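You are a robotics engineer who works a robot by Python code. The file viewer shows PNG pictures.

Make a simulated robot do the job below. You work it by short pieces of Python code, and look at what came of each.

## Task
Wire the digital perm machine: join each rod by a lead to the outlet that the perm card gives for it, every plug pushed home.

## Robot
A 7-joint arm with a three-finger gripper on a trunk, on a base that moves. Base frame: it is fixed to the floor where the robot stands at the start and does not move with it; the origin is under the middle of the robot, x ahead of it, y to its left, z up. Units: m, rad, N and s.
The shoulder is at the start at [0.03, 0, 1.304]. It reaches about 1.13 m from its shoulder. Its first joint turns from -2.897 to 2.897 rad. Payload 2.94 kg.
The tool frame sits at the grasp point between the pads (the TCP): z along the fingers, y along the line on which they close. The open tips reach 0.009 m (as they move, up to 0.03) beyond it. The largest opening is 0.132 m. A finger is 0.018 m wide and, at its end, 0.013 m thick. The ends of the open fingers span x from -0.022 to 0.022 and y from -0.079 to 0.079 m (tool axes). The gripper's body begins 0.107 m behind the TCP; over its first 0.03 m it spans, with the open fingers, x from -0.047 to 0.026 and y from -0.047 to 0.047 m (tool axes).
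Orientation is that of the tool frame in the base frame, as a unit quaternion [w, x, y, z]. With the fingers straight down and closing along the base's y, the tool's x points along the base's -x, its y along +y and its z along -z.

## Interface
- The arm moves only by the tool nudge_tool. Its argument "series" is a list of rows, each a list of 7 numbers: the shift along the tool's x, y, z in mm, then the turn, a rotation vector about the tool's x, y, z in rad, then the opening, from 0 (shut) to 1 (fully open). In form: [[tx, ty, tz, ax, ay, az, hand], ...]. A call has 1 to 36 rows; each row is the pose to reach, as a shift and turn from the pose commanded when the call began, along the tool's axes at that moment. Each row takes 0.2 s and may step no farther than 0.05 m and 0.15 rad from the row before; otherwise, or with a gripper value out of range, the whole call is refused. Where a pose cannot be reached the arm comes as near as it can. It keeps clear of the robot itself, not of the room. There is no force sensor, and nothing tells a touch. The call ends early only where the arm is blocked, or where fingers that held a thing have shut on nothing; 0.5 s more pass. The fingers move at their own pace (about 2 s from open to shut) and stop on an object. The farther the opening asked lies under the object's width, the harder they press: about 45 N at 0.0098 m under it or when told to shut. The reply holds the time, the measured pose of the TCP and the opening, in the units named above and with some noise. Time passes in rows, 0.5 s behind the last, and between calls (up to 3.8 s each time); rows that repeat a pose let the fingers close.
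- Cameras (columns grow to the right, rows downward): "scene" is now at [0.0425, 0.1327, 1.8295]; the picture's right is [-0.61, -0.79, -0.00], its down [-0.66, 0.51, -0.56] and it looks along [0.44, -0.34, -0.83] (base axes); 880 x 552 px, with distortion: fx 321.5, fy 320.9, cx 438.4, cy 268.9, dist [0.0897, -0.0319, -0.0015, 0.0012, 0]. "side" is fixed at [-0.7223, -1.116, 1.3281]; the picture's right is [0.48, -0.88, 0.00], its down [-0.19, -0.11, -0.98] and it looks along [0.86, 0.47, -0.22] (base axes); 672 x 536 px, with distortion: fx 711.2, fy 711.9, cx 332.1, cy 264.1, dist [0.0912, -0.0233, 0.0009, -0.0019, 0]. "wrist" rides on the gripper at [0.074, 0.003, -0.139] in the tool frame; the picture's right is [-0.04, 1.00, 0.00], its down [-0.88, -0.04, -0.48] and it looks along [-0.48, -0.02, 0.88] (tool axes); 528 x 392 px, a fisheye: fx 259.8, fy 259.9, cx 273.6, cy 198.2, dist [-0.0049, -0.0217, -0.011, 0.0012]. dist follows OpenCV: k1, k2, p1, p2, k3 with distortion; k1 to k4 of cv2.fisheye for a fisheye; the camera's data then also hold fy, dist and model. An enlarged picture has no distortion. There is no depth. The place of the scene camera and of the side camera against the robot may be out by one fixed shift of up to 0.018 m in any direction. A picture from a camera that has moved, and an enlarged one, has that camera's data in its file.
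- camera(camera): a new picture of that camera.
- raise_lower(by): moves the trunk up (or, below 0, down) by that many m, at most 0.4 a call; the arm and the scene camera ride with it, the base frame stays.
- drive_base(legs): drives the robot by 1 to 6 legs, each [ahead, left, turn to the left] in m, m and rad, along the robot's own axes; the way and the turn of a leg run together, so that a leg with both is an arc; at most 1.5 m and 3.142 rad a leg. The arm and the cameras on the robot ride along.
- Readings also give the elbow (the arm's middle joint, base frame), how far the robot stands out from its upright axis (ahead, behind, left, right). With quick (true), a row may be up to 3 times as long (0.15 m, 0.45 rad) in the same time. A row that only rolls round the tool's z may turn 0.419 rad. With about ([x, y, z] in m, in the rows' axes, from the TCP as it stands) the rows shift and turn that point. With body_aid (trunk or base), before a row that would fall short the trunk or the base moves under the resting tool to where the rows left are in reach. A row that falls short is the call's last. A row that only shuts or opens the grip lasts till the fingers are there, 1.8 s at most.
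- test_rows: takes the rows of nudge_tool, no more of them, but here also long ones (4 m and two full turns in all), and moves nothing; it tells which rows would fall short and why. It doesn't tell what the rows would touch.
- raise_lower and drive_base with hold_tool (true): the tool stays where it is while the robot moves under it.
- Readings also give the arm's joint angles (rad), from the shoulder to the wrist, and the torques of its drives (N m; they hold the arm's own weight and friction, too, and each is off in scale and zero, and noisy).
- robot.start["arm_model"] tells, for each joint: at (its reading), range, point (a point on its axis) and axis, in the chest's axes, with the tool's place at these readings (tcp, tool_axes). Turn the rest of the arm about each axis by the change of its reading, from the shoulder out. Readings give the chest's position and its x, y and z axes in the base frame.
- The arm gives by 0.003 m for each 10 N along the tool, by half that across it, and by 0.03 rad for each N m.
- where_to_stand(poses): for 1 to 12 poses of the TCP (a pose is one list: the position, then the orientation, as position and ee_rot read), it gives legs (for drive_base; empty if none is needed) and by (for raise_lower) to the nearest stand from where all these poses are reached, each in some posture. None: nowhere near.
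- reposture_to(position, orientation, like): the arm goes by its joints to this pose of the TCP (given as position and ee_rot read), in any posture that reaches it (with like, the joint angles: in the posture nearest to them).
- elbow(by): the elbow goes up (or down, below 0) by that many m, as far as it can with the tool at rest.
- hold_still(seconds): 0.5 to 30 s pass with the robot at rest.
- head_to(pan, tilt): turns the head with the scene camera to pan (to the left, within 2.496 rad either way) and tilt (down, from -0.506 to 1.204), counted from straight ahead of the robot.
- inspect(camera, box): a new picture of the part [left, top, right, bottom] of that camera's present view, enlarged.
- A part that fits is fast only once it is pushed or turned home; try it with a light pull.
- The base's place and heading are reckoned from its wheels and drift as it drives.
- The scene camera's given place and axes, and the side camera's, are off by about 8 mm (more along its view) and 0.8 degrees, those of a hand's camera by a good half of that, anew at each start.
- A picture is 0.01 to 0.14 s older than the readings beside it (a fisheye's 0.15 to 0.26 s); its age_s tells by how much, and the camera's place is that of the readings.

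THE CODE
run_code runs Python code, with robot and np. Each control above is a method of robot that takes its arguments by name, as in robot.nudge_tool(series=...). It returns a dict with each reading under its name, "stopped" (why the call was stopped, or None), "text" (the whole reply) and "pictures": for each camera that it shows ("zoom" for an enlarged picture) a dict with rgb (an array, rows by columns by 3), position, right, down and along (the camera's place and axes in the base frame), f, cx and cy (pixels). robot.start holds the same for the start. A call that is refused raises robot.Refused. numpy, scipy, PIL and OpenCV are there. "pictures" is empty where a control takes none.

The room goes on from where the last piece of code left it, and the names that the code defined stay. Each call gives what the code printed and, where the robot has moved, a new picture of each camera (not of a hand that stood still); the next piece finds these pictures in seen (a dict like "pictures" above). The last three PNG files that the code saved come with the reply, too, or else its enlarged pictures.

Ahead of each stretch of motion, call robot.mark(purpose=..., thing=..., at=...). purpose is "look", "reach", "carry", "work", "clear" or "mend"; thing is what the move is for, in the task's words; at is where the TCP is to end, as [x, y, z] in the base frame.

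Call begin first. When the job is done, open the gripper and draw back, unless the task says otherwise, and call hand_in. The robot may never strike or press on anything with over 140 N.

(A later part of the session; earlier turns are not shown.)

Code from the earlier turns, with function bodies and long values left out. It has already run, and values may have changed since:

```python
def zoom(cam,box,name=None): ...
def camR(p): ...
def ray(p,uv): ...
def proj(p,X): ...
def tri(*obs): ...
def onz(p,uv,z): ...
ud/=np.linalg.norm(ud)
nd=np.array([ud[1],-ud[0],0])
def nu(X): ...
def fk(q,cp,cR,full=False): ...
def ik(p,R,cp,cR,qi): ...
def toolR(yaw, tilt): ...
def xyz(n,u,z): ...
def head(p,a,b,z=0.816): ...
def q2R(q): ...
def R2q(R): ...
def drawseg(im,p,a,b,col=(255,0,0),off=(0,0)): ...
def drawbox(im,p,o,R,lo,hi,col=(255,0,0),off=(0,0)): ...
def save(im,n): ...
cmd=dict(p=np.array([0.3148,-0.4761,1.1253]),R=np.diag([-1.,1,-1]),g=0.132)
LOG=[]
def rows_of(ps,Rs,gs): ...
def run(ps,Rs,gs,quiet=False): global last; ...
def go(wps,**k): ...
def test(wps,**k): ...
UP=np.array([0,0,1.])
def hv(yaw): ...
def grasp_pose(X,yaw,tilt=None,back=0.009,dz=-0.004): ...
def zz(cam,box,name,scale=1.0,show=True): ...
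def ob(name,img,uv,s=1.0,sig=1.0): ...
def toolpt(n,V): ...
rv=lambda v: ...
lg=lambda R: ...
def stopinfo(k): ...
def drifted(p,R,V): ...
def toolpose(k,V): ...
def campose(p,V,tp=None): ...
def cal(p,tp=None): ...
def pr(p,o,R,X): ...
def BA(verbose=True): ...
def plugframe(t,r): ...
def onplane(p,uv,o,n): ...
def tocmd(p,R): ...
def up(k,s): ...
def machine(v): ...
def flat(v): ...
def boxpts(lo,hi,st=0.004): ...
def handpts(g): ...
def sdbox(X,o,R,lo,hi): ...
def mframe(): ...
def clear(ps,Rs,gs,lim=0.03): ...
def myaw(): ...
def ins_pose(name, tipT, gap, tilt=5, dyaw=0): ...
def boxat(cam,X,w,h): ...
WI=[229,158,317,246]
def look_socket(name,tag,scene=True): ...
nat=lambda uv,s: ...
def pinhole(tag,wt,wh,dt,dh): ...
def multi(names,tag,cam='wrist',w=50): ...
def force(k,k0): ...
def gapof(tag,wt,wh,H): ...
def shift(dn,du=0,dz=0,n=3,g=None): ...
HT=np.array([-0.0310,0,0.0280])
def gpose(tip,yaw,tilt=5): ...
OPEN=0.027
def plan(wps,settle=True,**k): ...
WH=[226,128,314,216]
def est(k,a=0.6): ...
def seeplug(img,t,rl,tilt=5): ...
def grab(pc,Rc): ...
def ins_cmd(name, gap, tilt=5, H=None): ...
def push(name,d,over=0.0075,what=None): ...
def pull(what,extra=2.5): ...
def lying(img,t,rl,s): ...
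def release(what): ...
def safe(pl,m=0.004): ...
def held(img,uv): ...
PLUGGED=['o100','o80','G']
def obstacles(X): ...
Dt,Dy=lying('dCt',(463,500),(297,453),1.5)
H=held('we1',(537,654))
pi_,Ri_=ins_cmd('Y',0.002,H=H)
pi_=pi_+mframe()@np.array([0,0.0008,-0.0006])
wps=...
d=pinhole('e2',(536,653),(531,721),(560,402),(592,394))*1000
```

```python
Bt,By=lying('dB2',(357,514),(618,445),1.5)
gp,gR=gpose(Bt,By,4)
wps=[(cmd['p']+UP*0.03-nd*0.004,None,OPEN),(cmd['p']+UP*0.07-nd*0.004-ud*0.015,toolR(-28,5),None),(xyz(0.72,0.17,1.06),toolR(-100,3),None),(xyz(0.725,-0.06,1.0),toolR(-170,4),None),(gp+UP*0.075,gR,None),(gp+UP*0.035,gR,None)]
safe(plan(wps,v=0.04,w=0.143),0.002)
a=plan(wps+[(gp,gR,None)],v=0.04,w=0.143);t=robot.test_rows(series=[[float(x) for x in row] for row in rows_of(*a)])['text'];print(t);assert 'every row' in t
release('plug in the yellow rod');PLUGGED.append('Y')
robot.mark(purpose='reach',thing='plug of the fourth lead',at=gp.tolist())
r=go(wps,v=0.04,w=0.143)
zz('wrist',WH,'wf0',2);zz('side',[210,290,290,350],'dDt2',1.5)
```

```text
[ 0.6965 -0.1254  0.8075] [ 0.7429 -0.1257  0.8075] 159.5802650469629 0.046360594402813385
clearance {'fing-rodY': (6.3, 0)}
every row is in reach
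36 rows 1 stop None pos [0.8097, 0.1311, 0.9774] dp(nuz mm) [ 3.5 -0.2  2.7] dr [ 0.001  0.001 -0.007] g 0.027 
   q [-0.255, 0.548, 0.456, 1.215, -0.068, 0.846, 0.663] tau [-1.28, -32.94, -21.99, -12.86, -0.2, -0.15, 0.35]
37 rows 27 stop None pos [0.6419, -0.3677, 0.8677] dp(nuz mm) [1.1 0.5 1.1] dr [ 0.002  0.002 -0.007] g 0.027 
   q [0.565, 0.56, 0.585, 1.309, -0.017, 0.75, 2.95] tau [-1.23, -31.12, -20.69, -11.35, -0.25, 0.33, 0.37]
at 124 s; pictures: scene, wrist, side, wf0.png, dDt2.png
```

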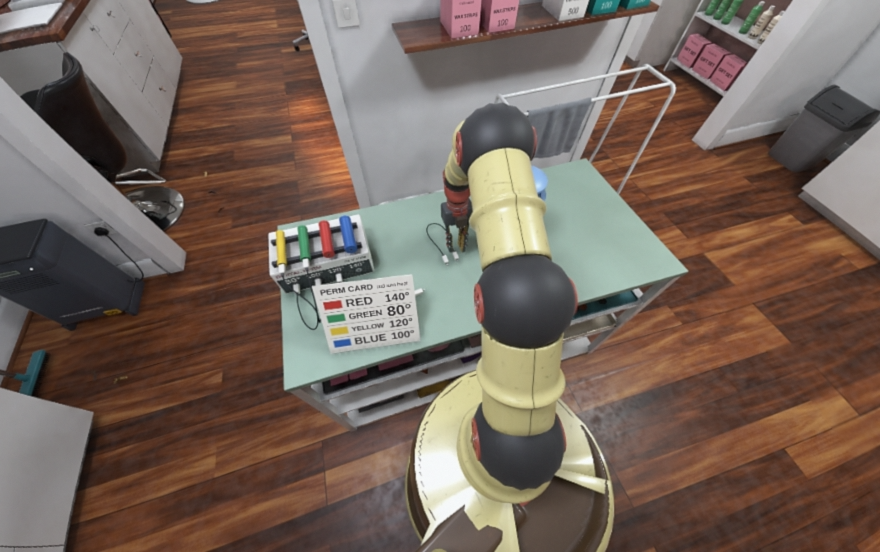

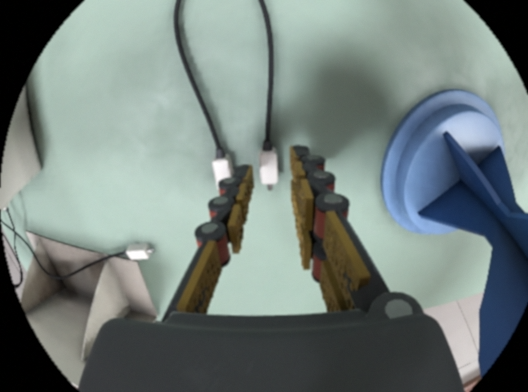

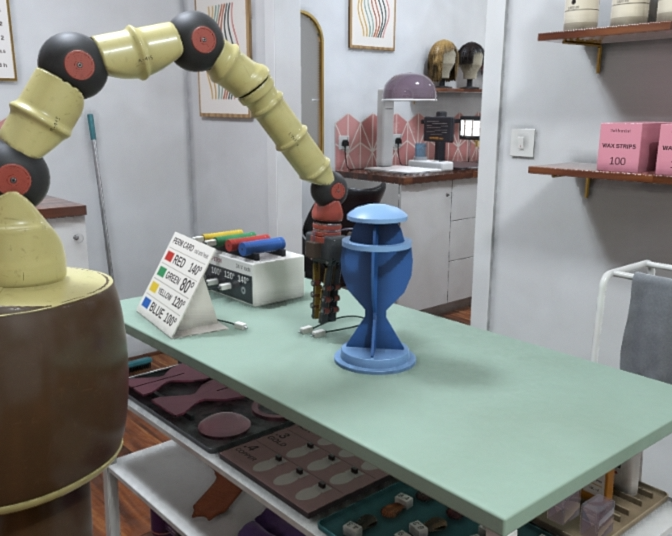

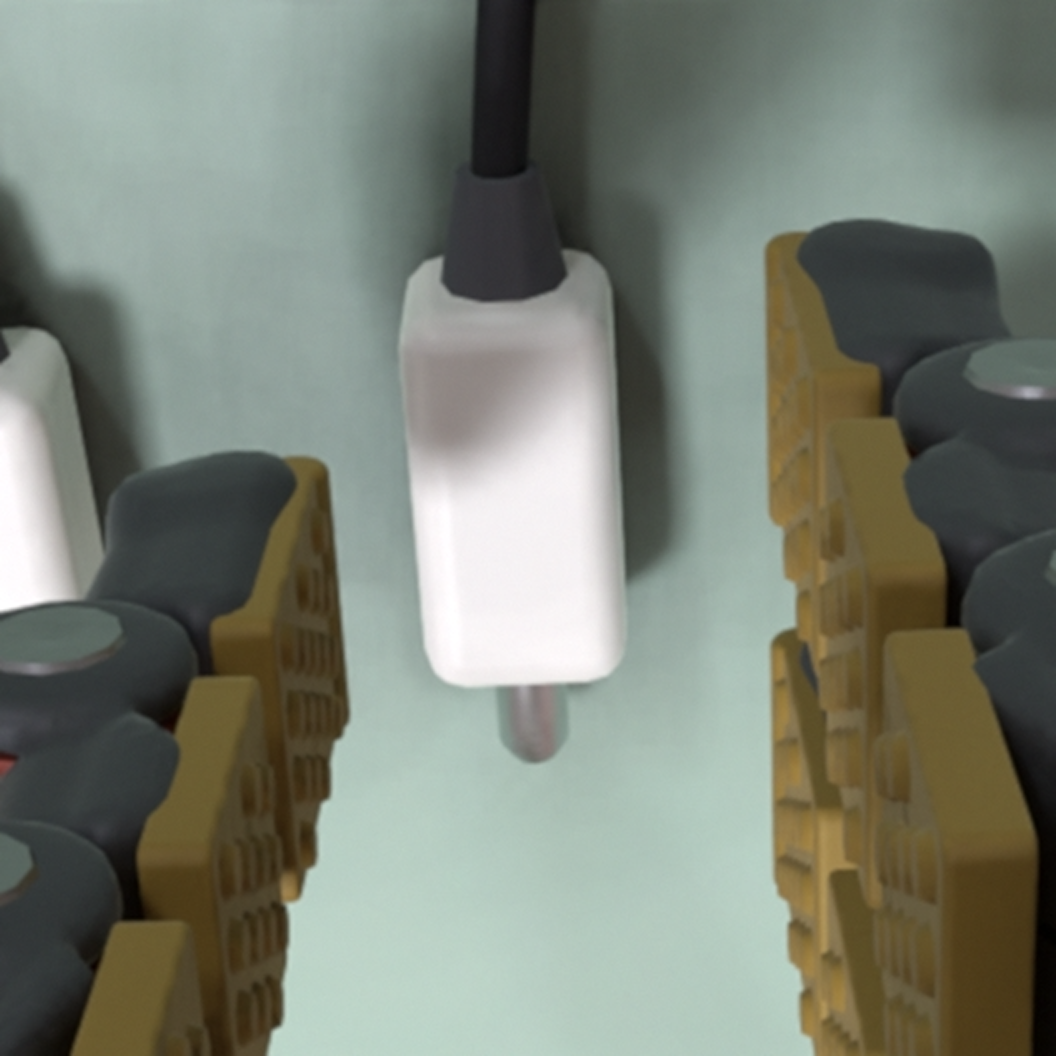

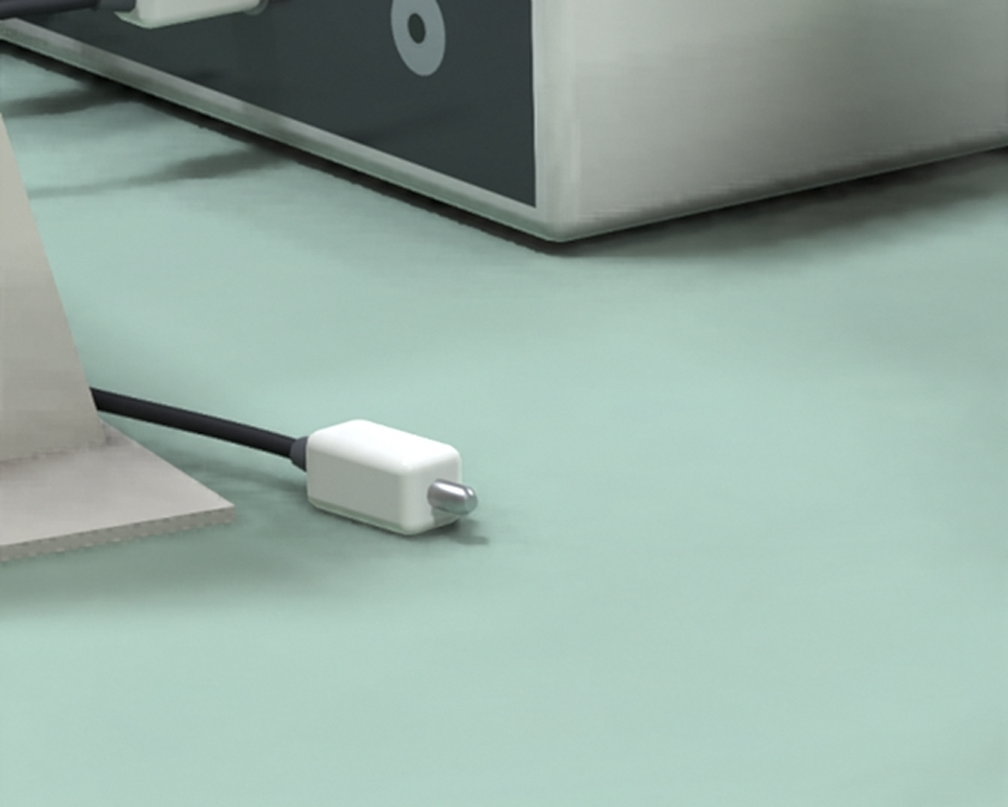

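```python
pc,Rc=seeplug('wf0',(533,730),(500,171),4)
assert np.linalg.norm((pc-cmd['p'])[:2])<0.007
r=grab(pc,Rc)
zz('wrist',WI,'wf1',2)
g2,R2=gpose(Dt,Dy);clear([g2],[R2],[OPEN])
```

```text
tip [ 0.6991 -0.1219  0.8075] yaw 159.37 len 0.0448 move (tool mm) [ 1.7 -3.2 35. ] [-0.  -0.   0.1]
38 rows 6 stop None pos [0.643, -0.3657, 0.8339] dp(nuz mm) [-0.4 -0.5  2.3] dr [-0.    -0.002 -0.004] g 0.015 
   q [0.56, 0.611, 0.604, 1.288, -0.017, 0.7, 2.955] tau [-1.4, -31.41, -20.72, -11.01, -0.17, 0.27, 0.35]
clearance {'body-card': (-1.7, 0), 'cam-card': (4.1, 0)}
at 127 s; pictures: scene, wrist, side, wf1.png
```

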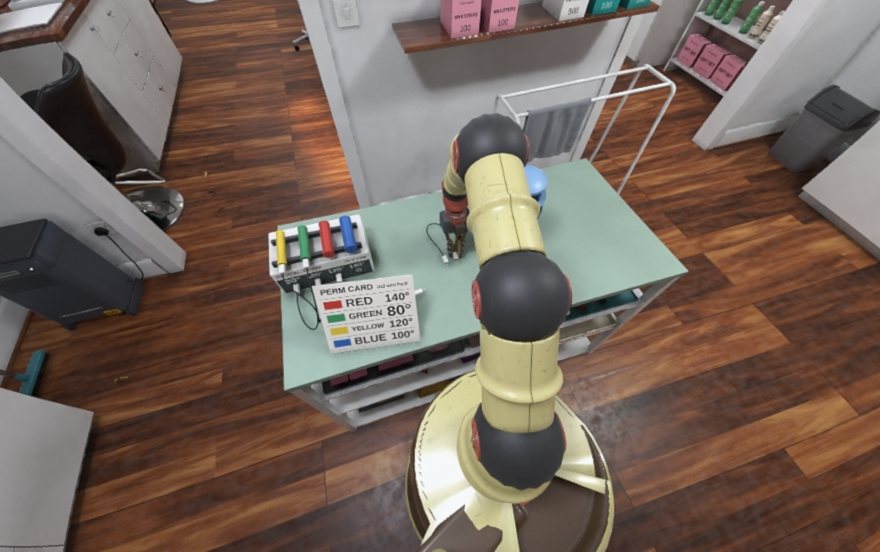

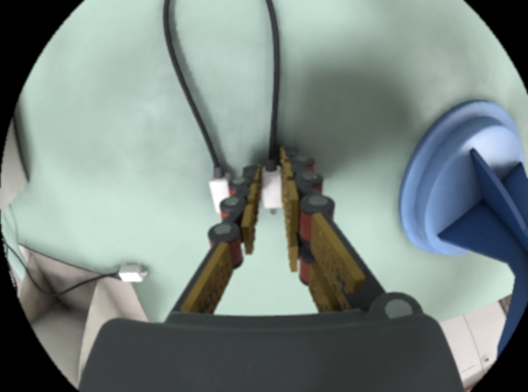

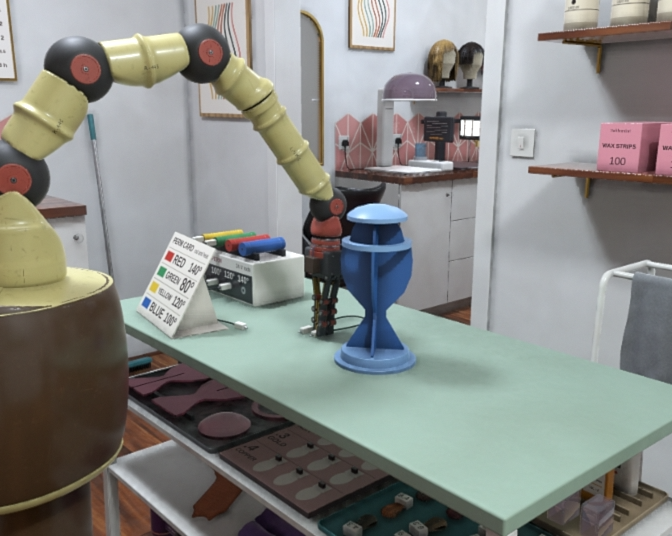

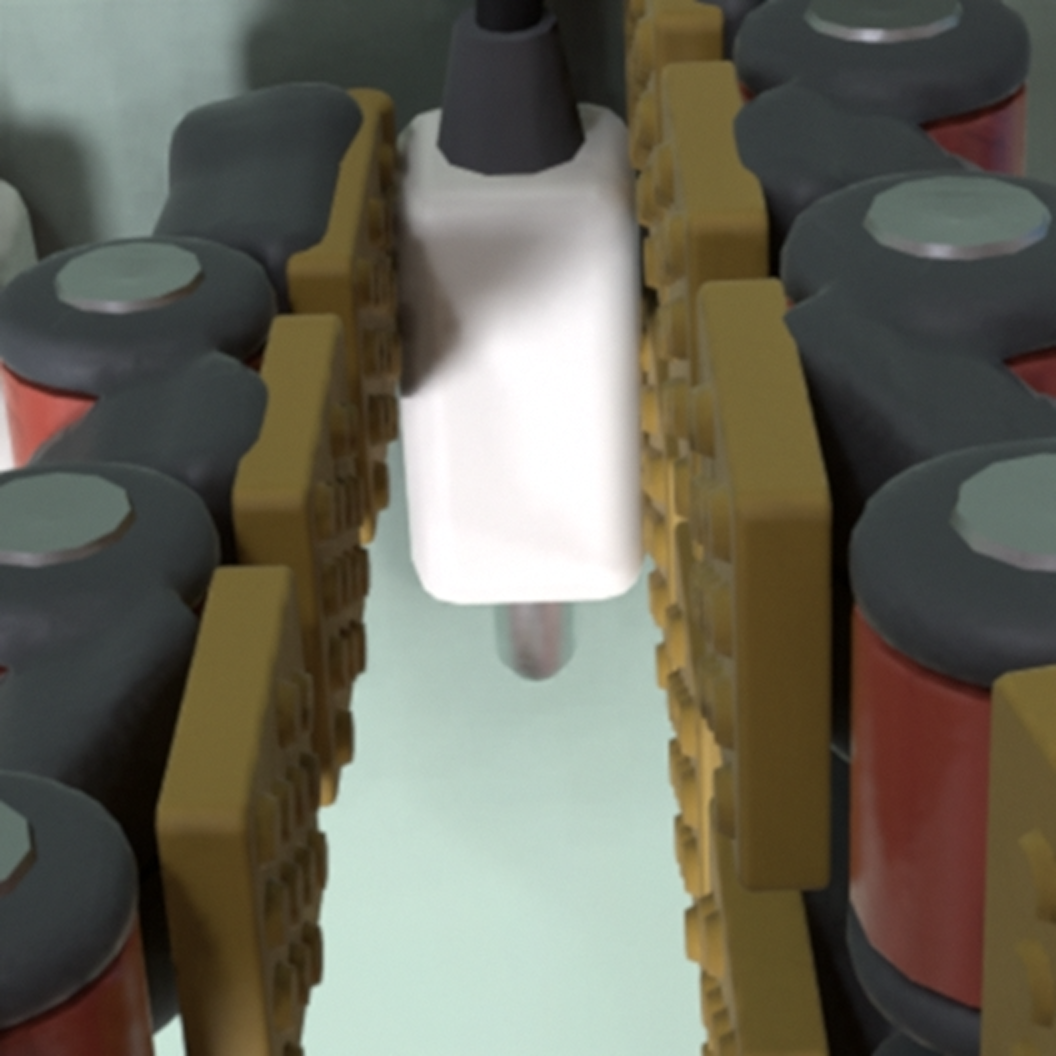

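```python
H=held('wf1',(536,642))
pi_,Ri_=ins_cmd('o140',0.002,tilt=4,H=H);pi_=pi_-UP*0.0003
robot.mark(purpose='carry',thing='fourth lead, plug for the 140 degree outlet',at=pi_.tolist())
wps=[(cmd['p']+UP*0.04,None,None),(xyz(0.74,-0.115,1.06),toolR(-125,4),None),(xyz(0.765,-0.13,1.192),toolR(-75,4),None),(xyz(0.81,-0.145,1.198),toolR(-50,4),None)]
r=run(*safe(plan(wps,v=0.03,w=0.14)))
```

```text
H [-0.0303 -0.0002  0.0282]
clearance {}
39 rows 24 stop None pos [0.7126, -0.4151, 1.1983] dp(nuz mm) [ 1.8 -0.5  0.3] dr [ 0.003  0.002 -0.008] g 0.015 
   q [0.565, 0.435, 0.274, 1.117, -0.019, 1.248, 0.318] tau [-0.76, -31.07, -21.97, -14.97, -0.15, -0.11, 0.39]
at 132 s; pictures: scene, wrist, side
```

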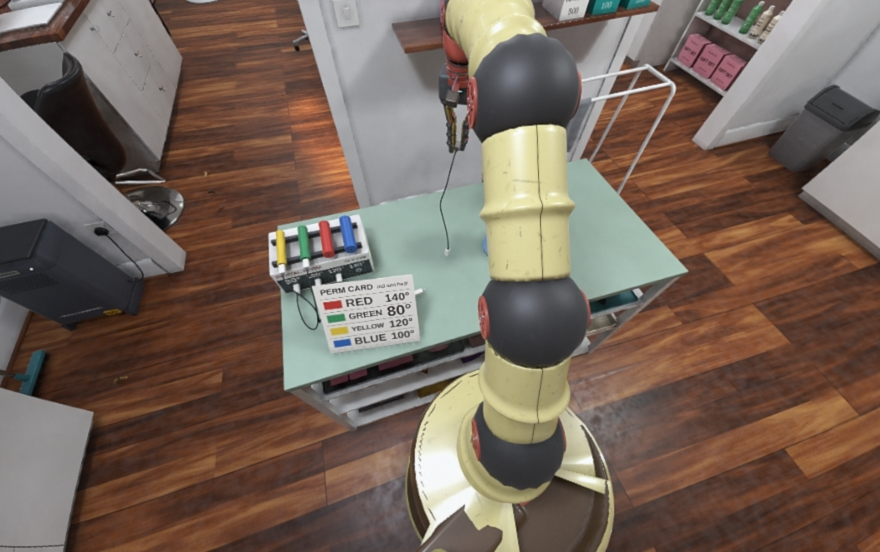

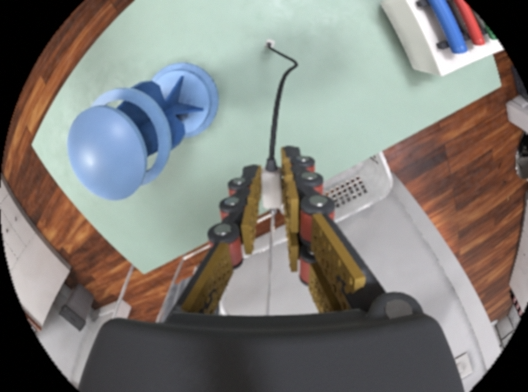

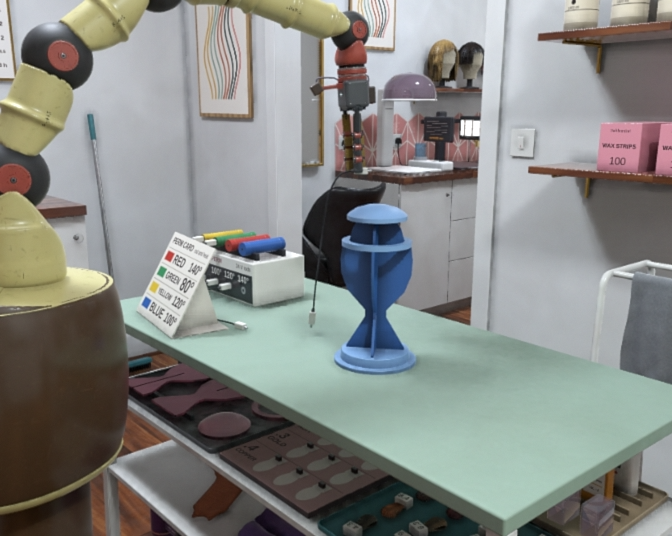

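```python
zz('wrist',[190,10,350,170],'wf2',1.3);zz('side',[260,150,400,350],'df2',1.3)
```

```text
at 135 s; pictures: wf2.png, df2.png
```

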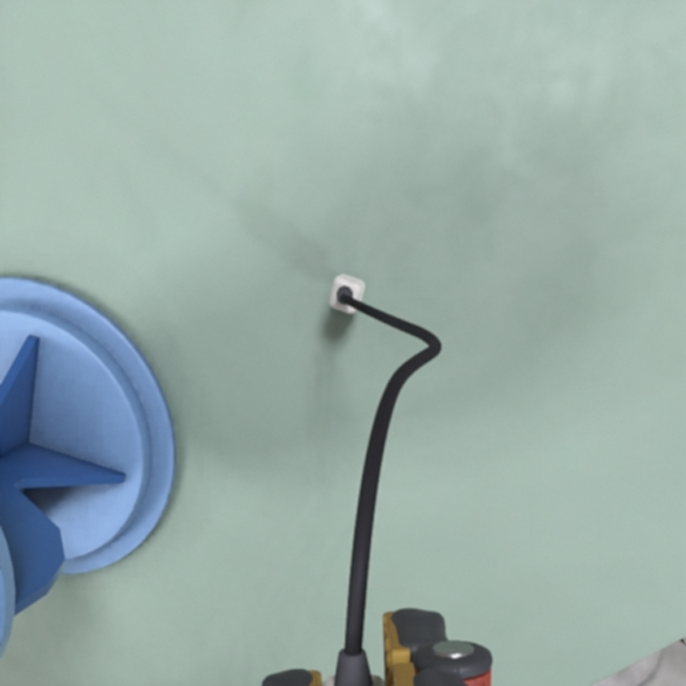

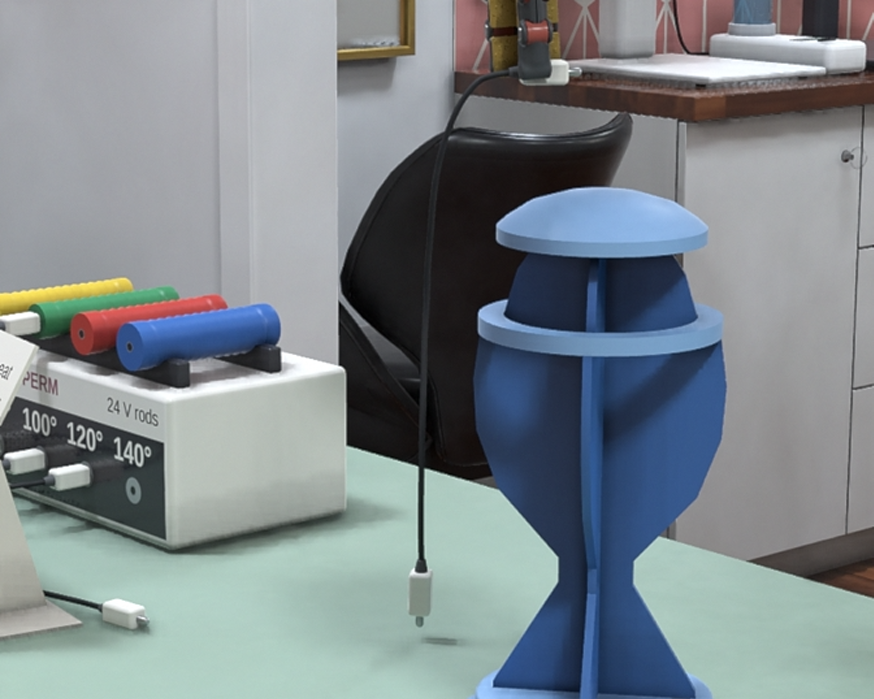

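```python
wps=[(xyz(0.812,-0.135,1.172),toolR(-44,4),None),(xyz(0.79,-0.01,1.145),Ri_,None),(xyz(0.745,0.09,1.085),None,None),(xyz(0.705,0.165,1.0),None,None),(pi_+UP*0.055-nd*0.004-ud*0.004,None,None),(pi_,None,None)]
r=run(*safe(plan(wps,v=0.026,rnd=0.014),0.004));k0=len(LOG)-1
look_socket('o140','f3',False)
```

```text
clearance {'fing-rodB': (11.2, 17), 'fing-box': (13.9, 24), 'cam-card': (8.4, 24), 'palm-rodB': (17.6, 24)}
40 rows 25 stop None pos [0.7318, -0.0477, 0.8655] dp(nuz mm) [ 1.5 -0.1  0.9] dr [ 0.001 -0.002 -0.007] g 0.015 
   q [0.012, 0.463, 0.641, 1.431, -0.044, 0.532, 0.391] tau [-0.74, -29.31, -19.89, -10.48, -0.09, -0.07, 0.31]
at 141 s; pictures: scene, wrist, side, wf3.png, df3.png
```

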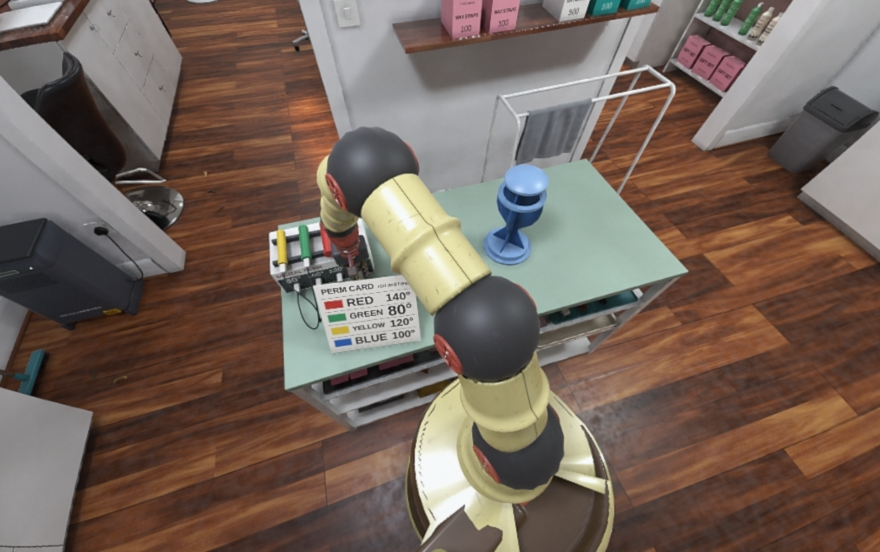

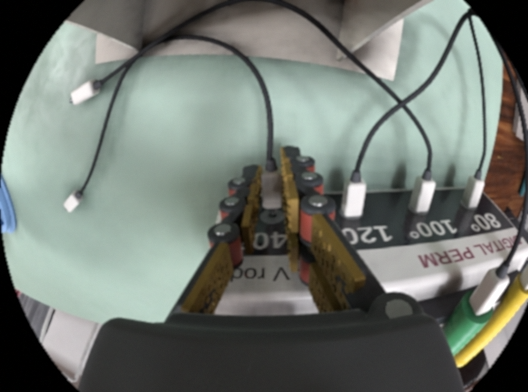

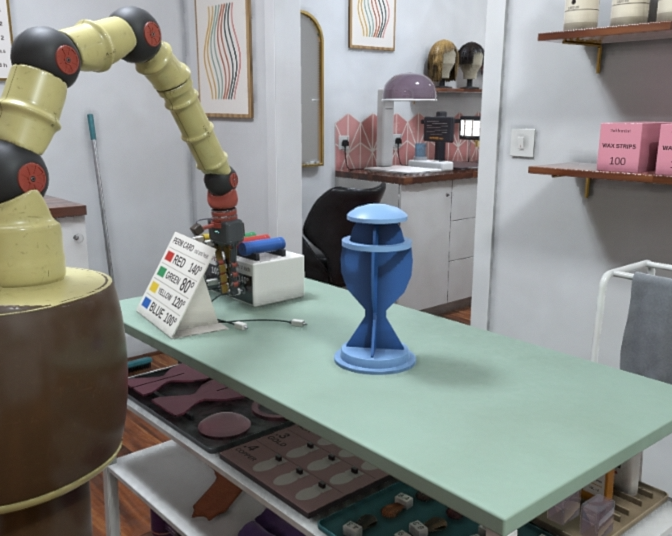

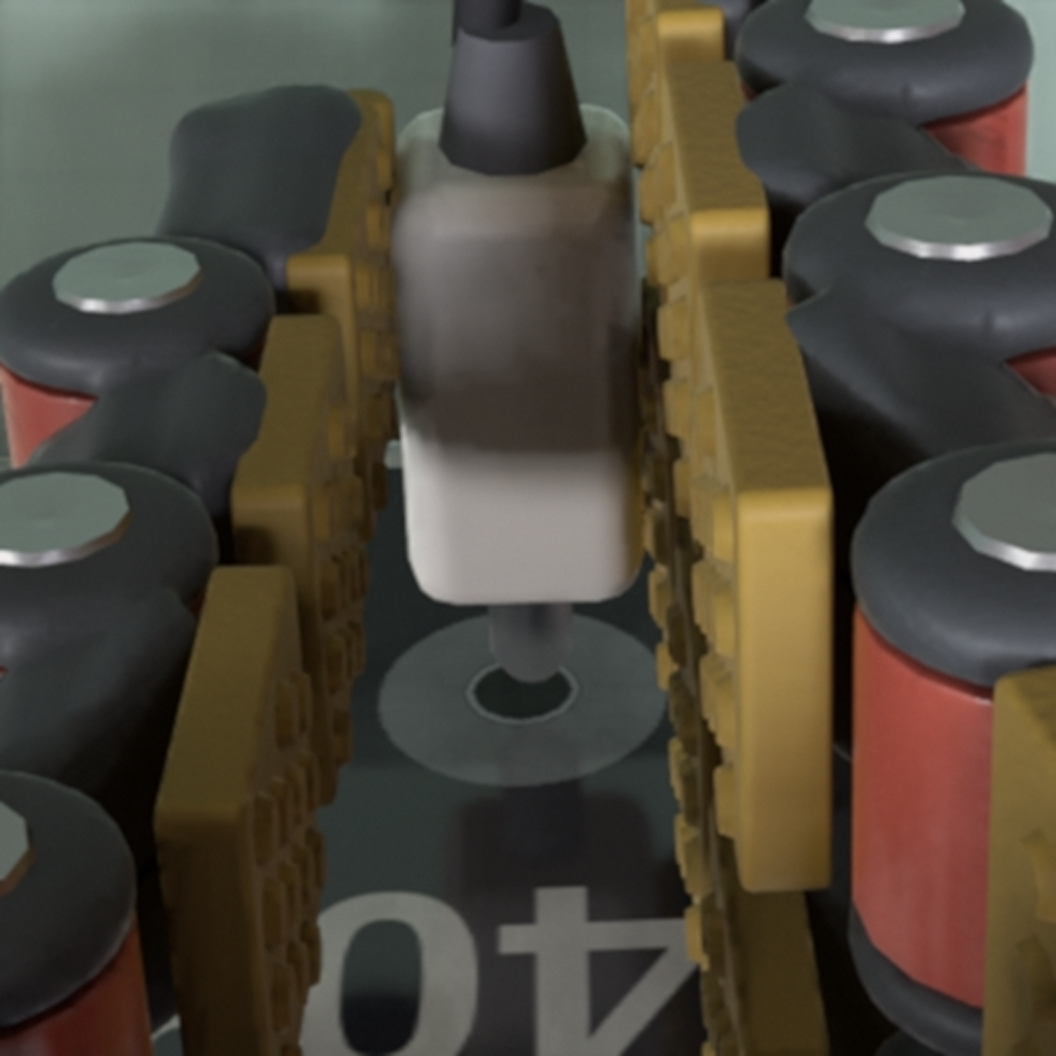

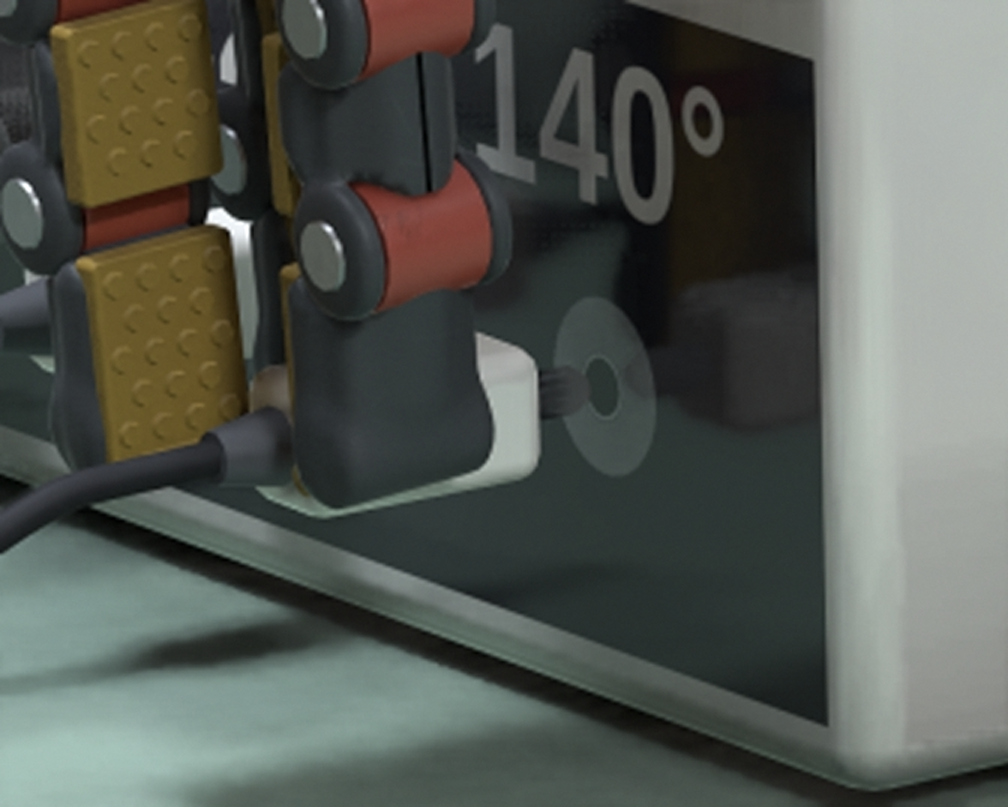

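```python
d=pinhole('f3',(531,643),(523,691),(565,391),(601,386))*1000
assert abs(d[1])<3 and abs(d[2])<3
r=push('o140',d,over=0.007,what='plug into the 140 degree outlet')
look_socket('o140','f4',False)
```

```text
hole - pin centre (n,u,z mm) [ 4.0289 -0.731  -0.1072] [0.0003, 0.0003] [0.0004, 0.0004] tip in tool [-0.0304 -0.0005  0.0283]
41 rows 10 stop None pos [0.7431, -0.0512, 0.8654] dp(nuz mm) [-5.2  1.4  0.9] dr [ 0.01   0.013 -0.001] g 0.015 
   q [0.024, 0.503, 0.62, 1.384, -0.024, 0.576, 0.354] tau [5.58, -31.13, -24.0, -15.93, -1.48, -2.6, 0.48]
force [11.7 -6.  -1.4]
at 143 s; pictures: scene, wrist, side, wf4.png, df4.png
```

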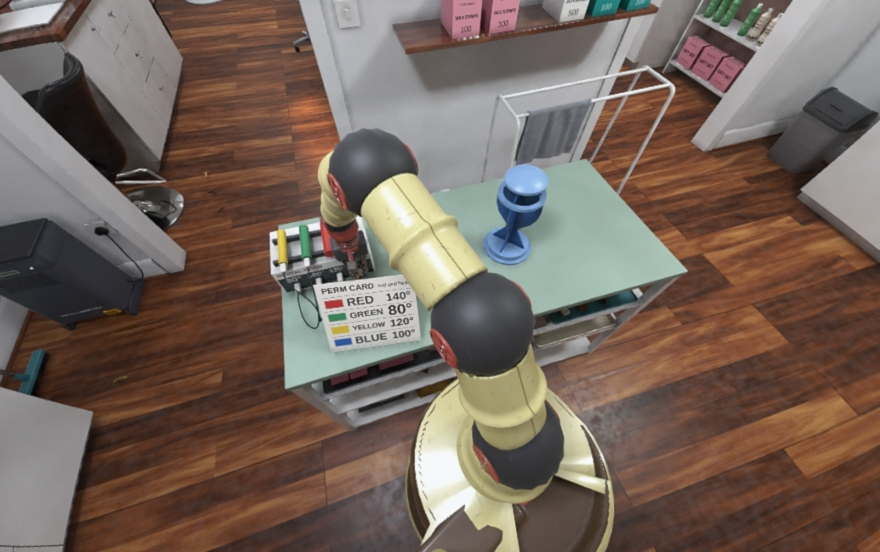

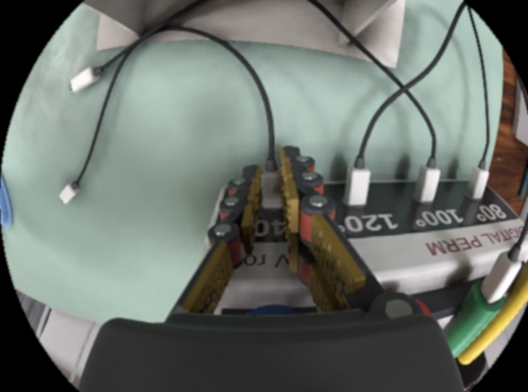

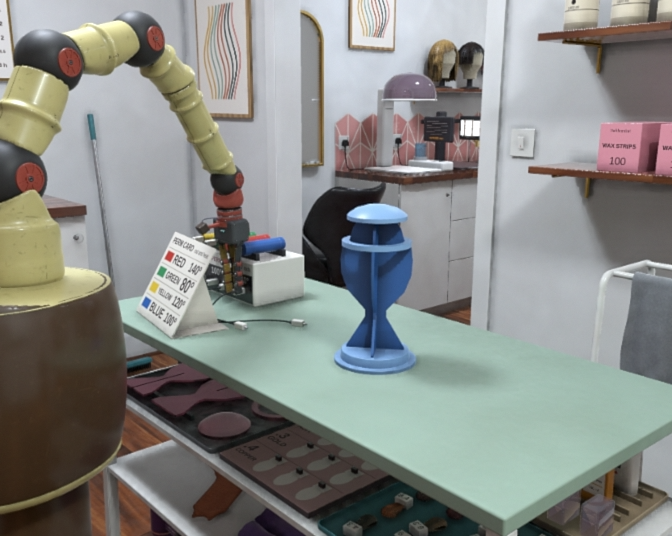

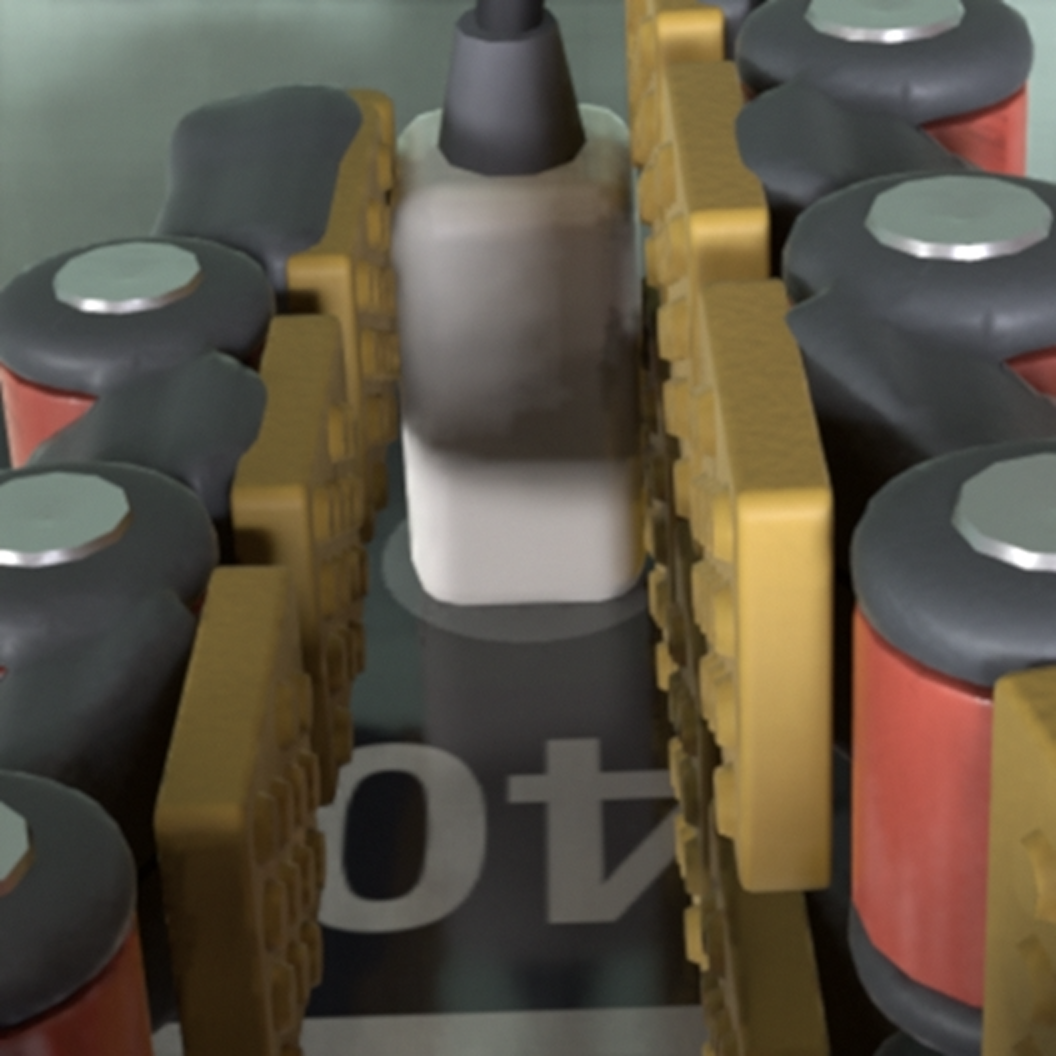

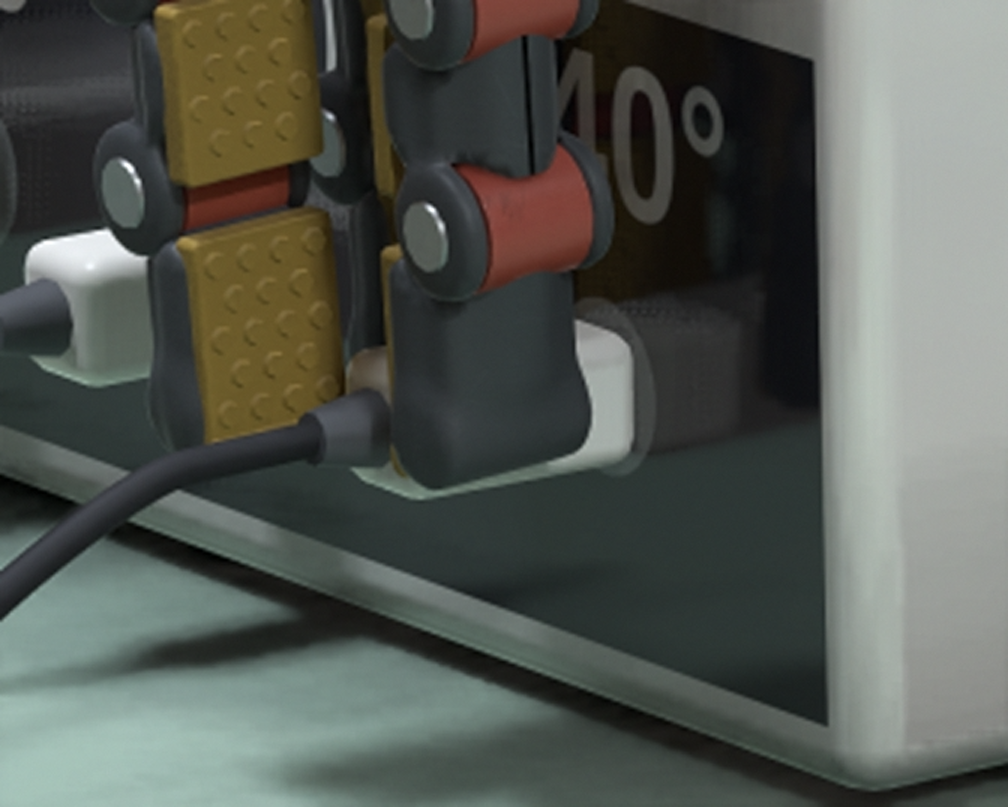

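```python
pull('plug in the 140 degree outlet',2.5)
zz('wrist',WI,'wf5',1);zz('side',[212,285,316,365],'dBt',1.5)
```

```text
42 rows 4 stop None pos [0.7428, -0.0511, 0.865] dp(nuz mm) [3.7 1.3 0.5] dr [ 0.005 -0.002 -0.001] g 0.015 
   q [0.021, 0.485, 0.628, 1.403, -0.035, 0.55, 0.368] tau [-0.42, -29.05, -18.45, -8.0, -0.16, 1.63, 0.39]
over 6.7 held back mm 2.2 force [-5.7 -2.7  3.4]
at 144 s; pictures: scene, wrist, side, wf5.png, dBt.png
```

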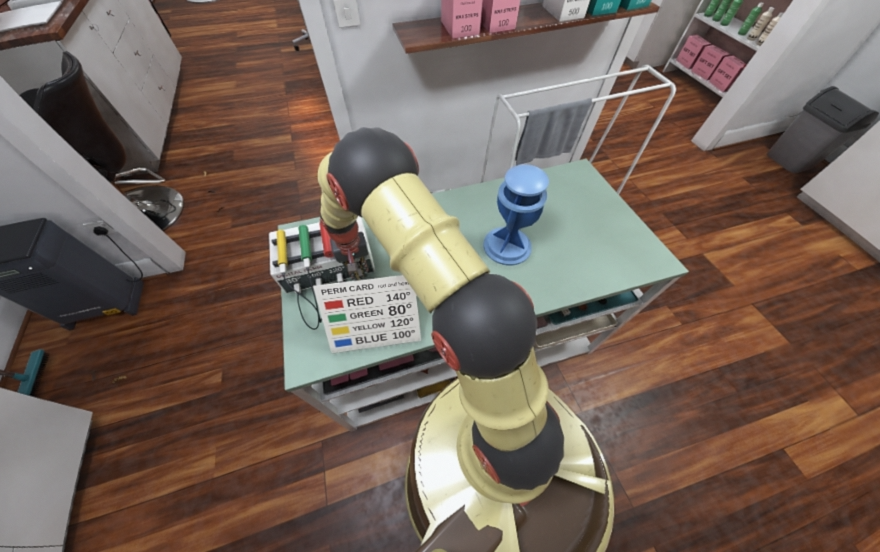

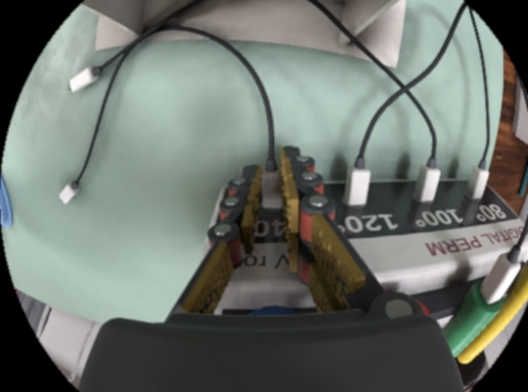

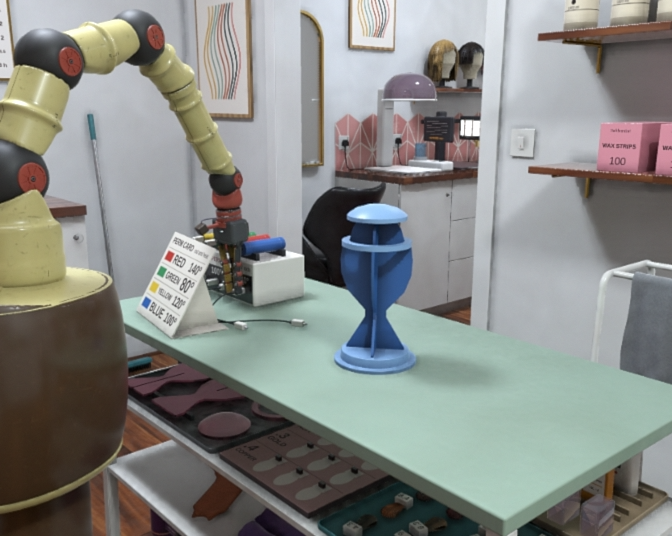

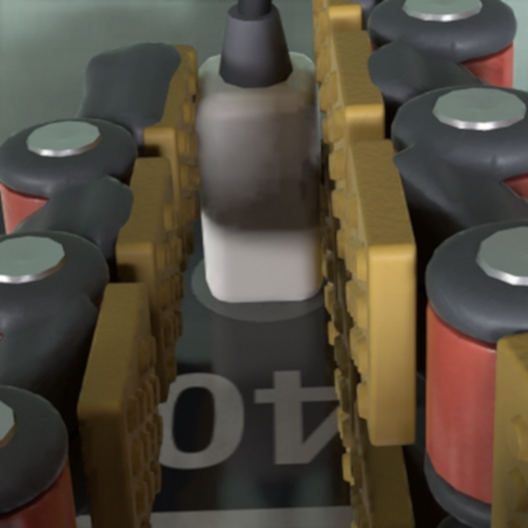

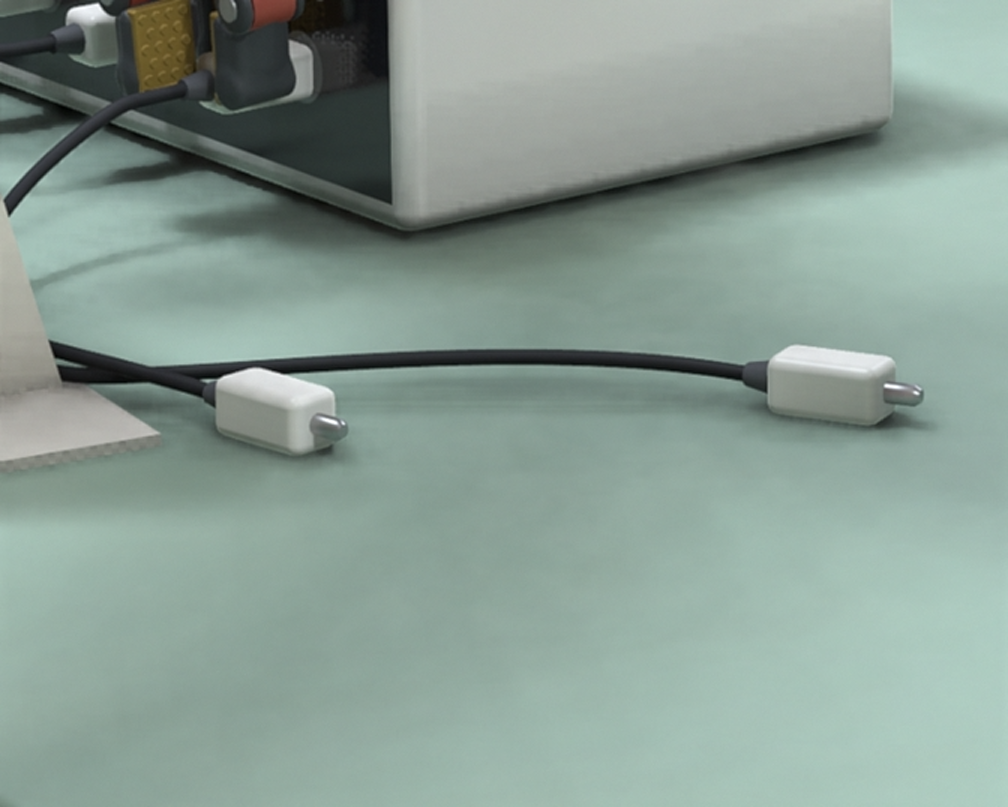

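```python
Bt,By=lying('dBt',(912,394),(745,373),1.5);Dt,Dy=lying('dBt',(337,429),(208,393),1.5)
gp,gR=gpose(Bt,By)
wps=[(cmd['p']+UP*0.03-nd*0.003,None,OPEN),(cmd['p']+UP*0.07-nd*0.012-ud*0.015,None,None),(xyz(0.695,0.09,0.945),toolR(-50,5),None),(gp+UP*0.08,gR,None),(gp+UP*0.035,gR,None)]
safe(plan(wps,v=0.036),0.002);clear([gp],[gR],[OPEN])
release('plug in the 140 degree outlet');PLUGGED.append('o140')
robot.mark(purpose='reach',thing='free plug of the fourth lead',at=gp.tolist())
r=go(wps,v=0.036)
zz('wrist',WH,'wg0',2)
```

```text
[ 0.7438 -0.0503  0.8075] [ 0.7235 -0.0101  0.8075] -83.26907546739682 0.04502636699585956
[0.6209 0.0179 0.8075] [0.6136 0.0622 0.8075] -100.74855476646935 0.0448862676005022
clearance {'body-rodB': (16.7, 0), 'cam-card': (19.0, 0), 'fing-box': (5.4, 0), 'fing-rodB': (10.0, 0)}
clearance {}
43 rows 1 stop None pos [0.7398, -0.0511, 0.8653] dp(nuz mm) [0.9 0.3 0.8] dr [-0.004  0.005 -0.003] g 0.0271 
   q [0.017, 0.485, 0.628, 1.403, -0.052, 0.555, 0.386] tau [-1.13, -30.7, -20.5, -10.64, -0.27, -0.06, 0.37]
44 rows 16 stop None pos [0.6787, -0.27, 0.8688] dp(nuz mm) [1.8 0.3 2.3] dr [ 0.002  0.    -0.005] g 0.0271 
   q [0.368, 0.454, 0.653, 1.419, -0.136, 0.571, 1.201] tau [-1.49, -29.9, -20.25, -10.46, -0.29, -0.14, 0.32]
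at 150 s; pictures: scene, wrist, side, wg0.png
```

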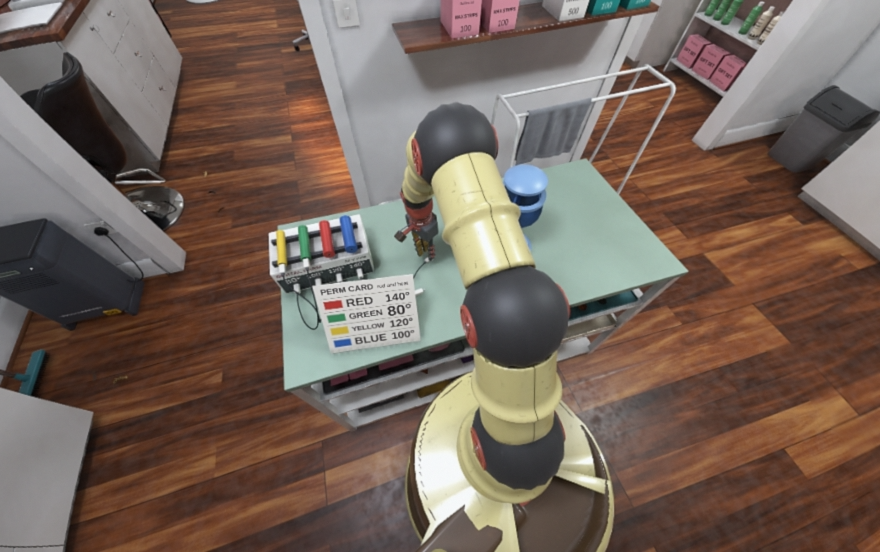

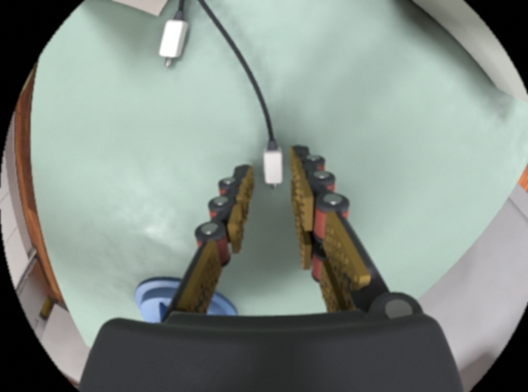

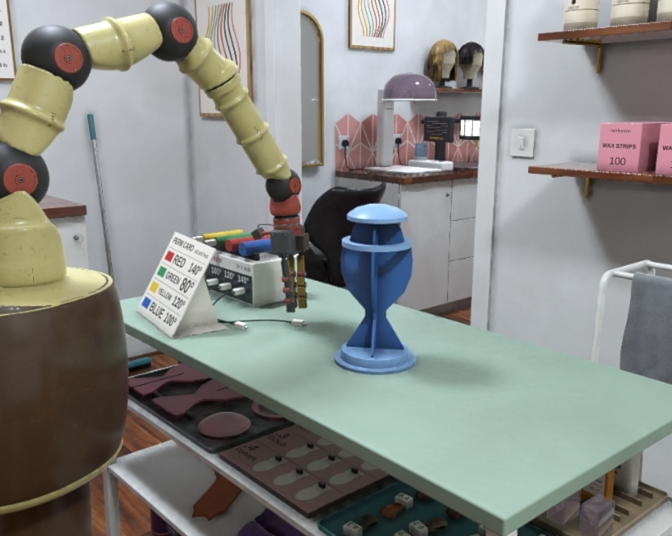

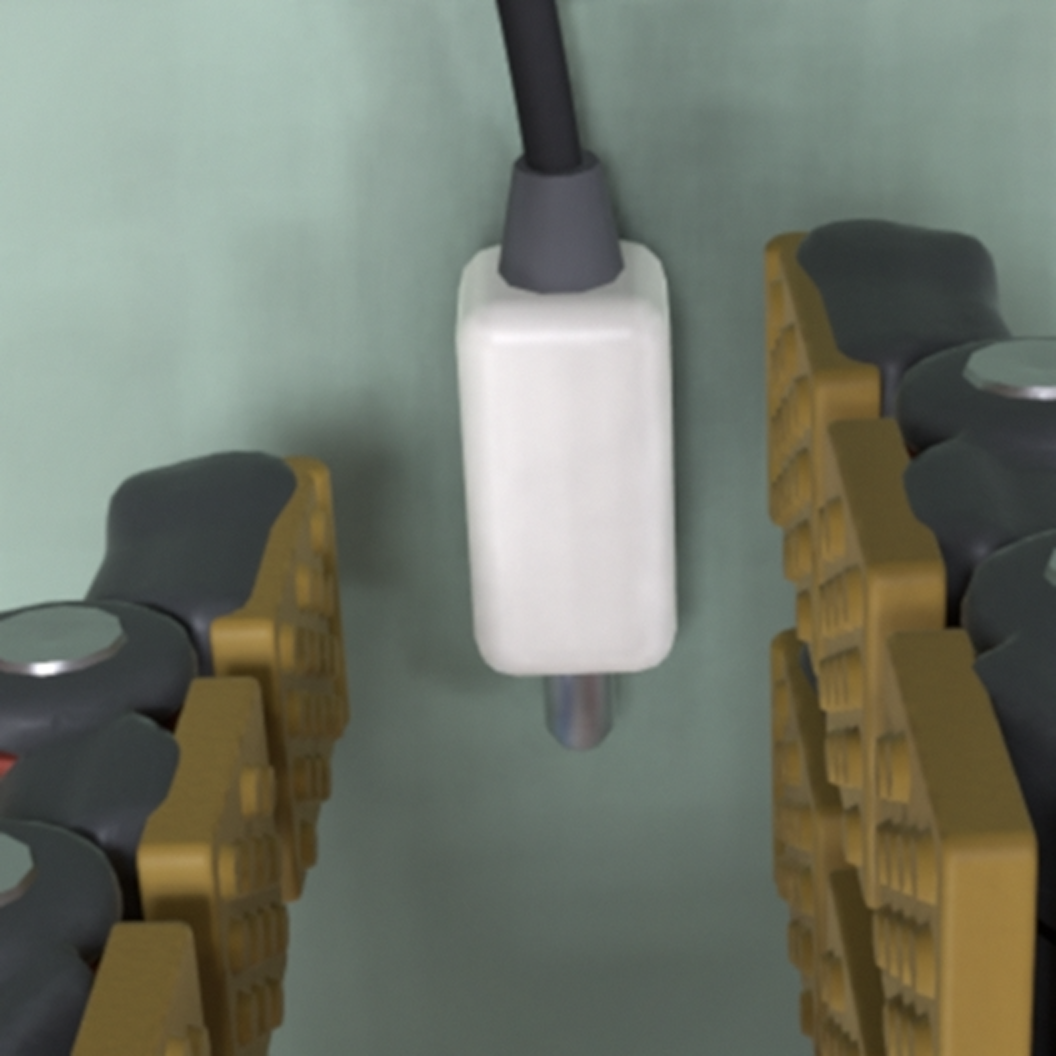

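```python
HT[0]=-0.0298
pc,Rc=seeplug('wg0',(579,718),(556,162))
assert np.linalg.norm((pc-cmd['p'])[:2])<0.007
r=grab(pc,Rc)
zz('wrist',WI,'wg1',2)
```

```text
tip [ 0.7447 -0.0487  0.8075] yaw -83.86 len 0.0449 move (tool mm) [ 0.8  0.7 35.6] [ 0.1 -0.   0.5]
45 rows 6 stop None pos [0.679, -0.269, 0.8321] dp(nuz mm) [1.5 0.3 1.1] dr [ 0.006  0.004 -0.004] g 0.0152 
   q [0.367, 0.518, 0.668, 1.384, -0.141, 0.534, 1.22] tau [-1.05, -29.99, -20.44, -10.42, -0.22, -0.08, 0.3]
at 152 s; pictures: scene, wrist, side, wg1.png
```

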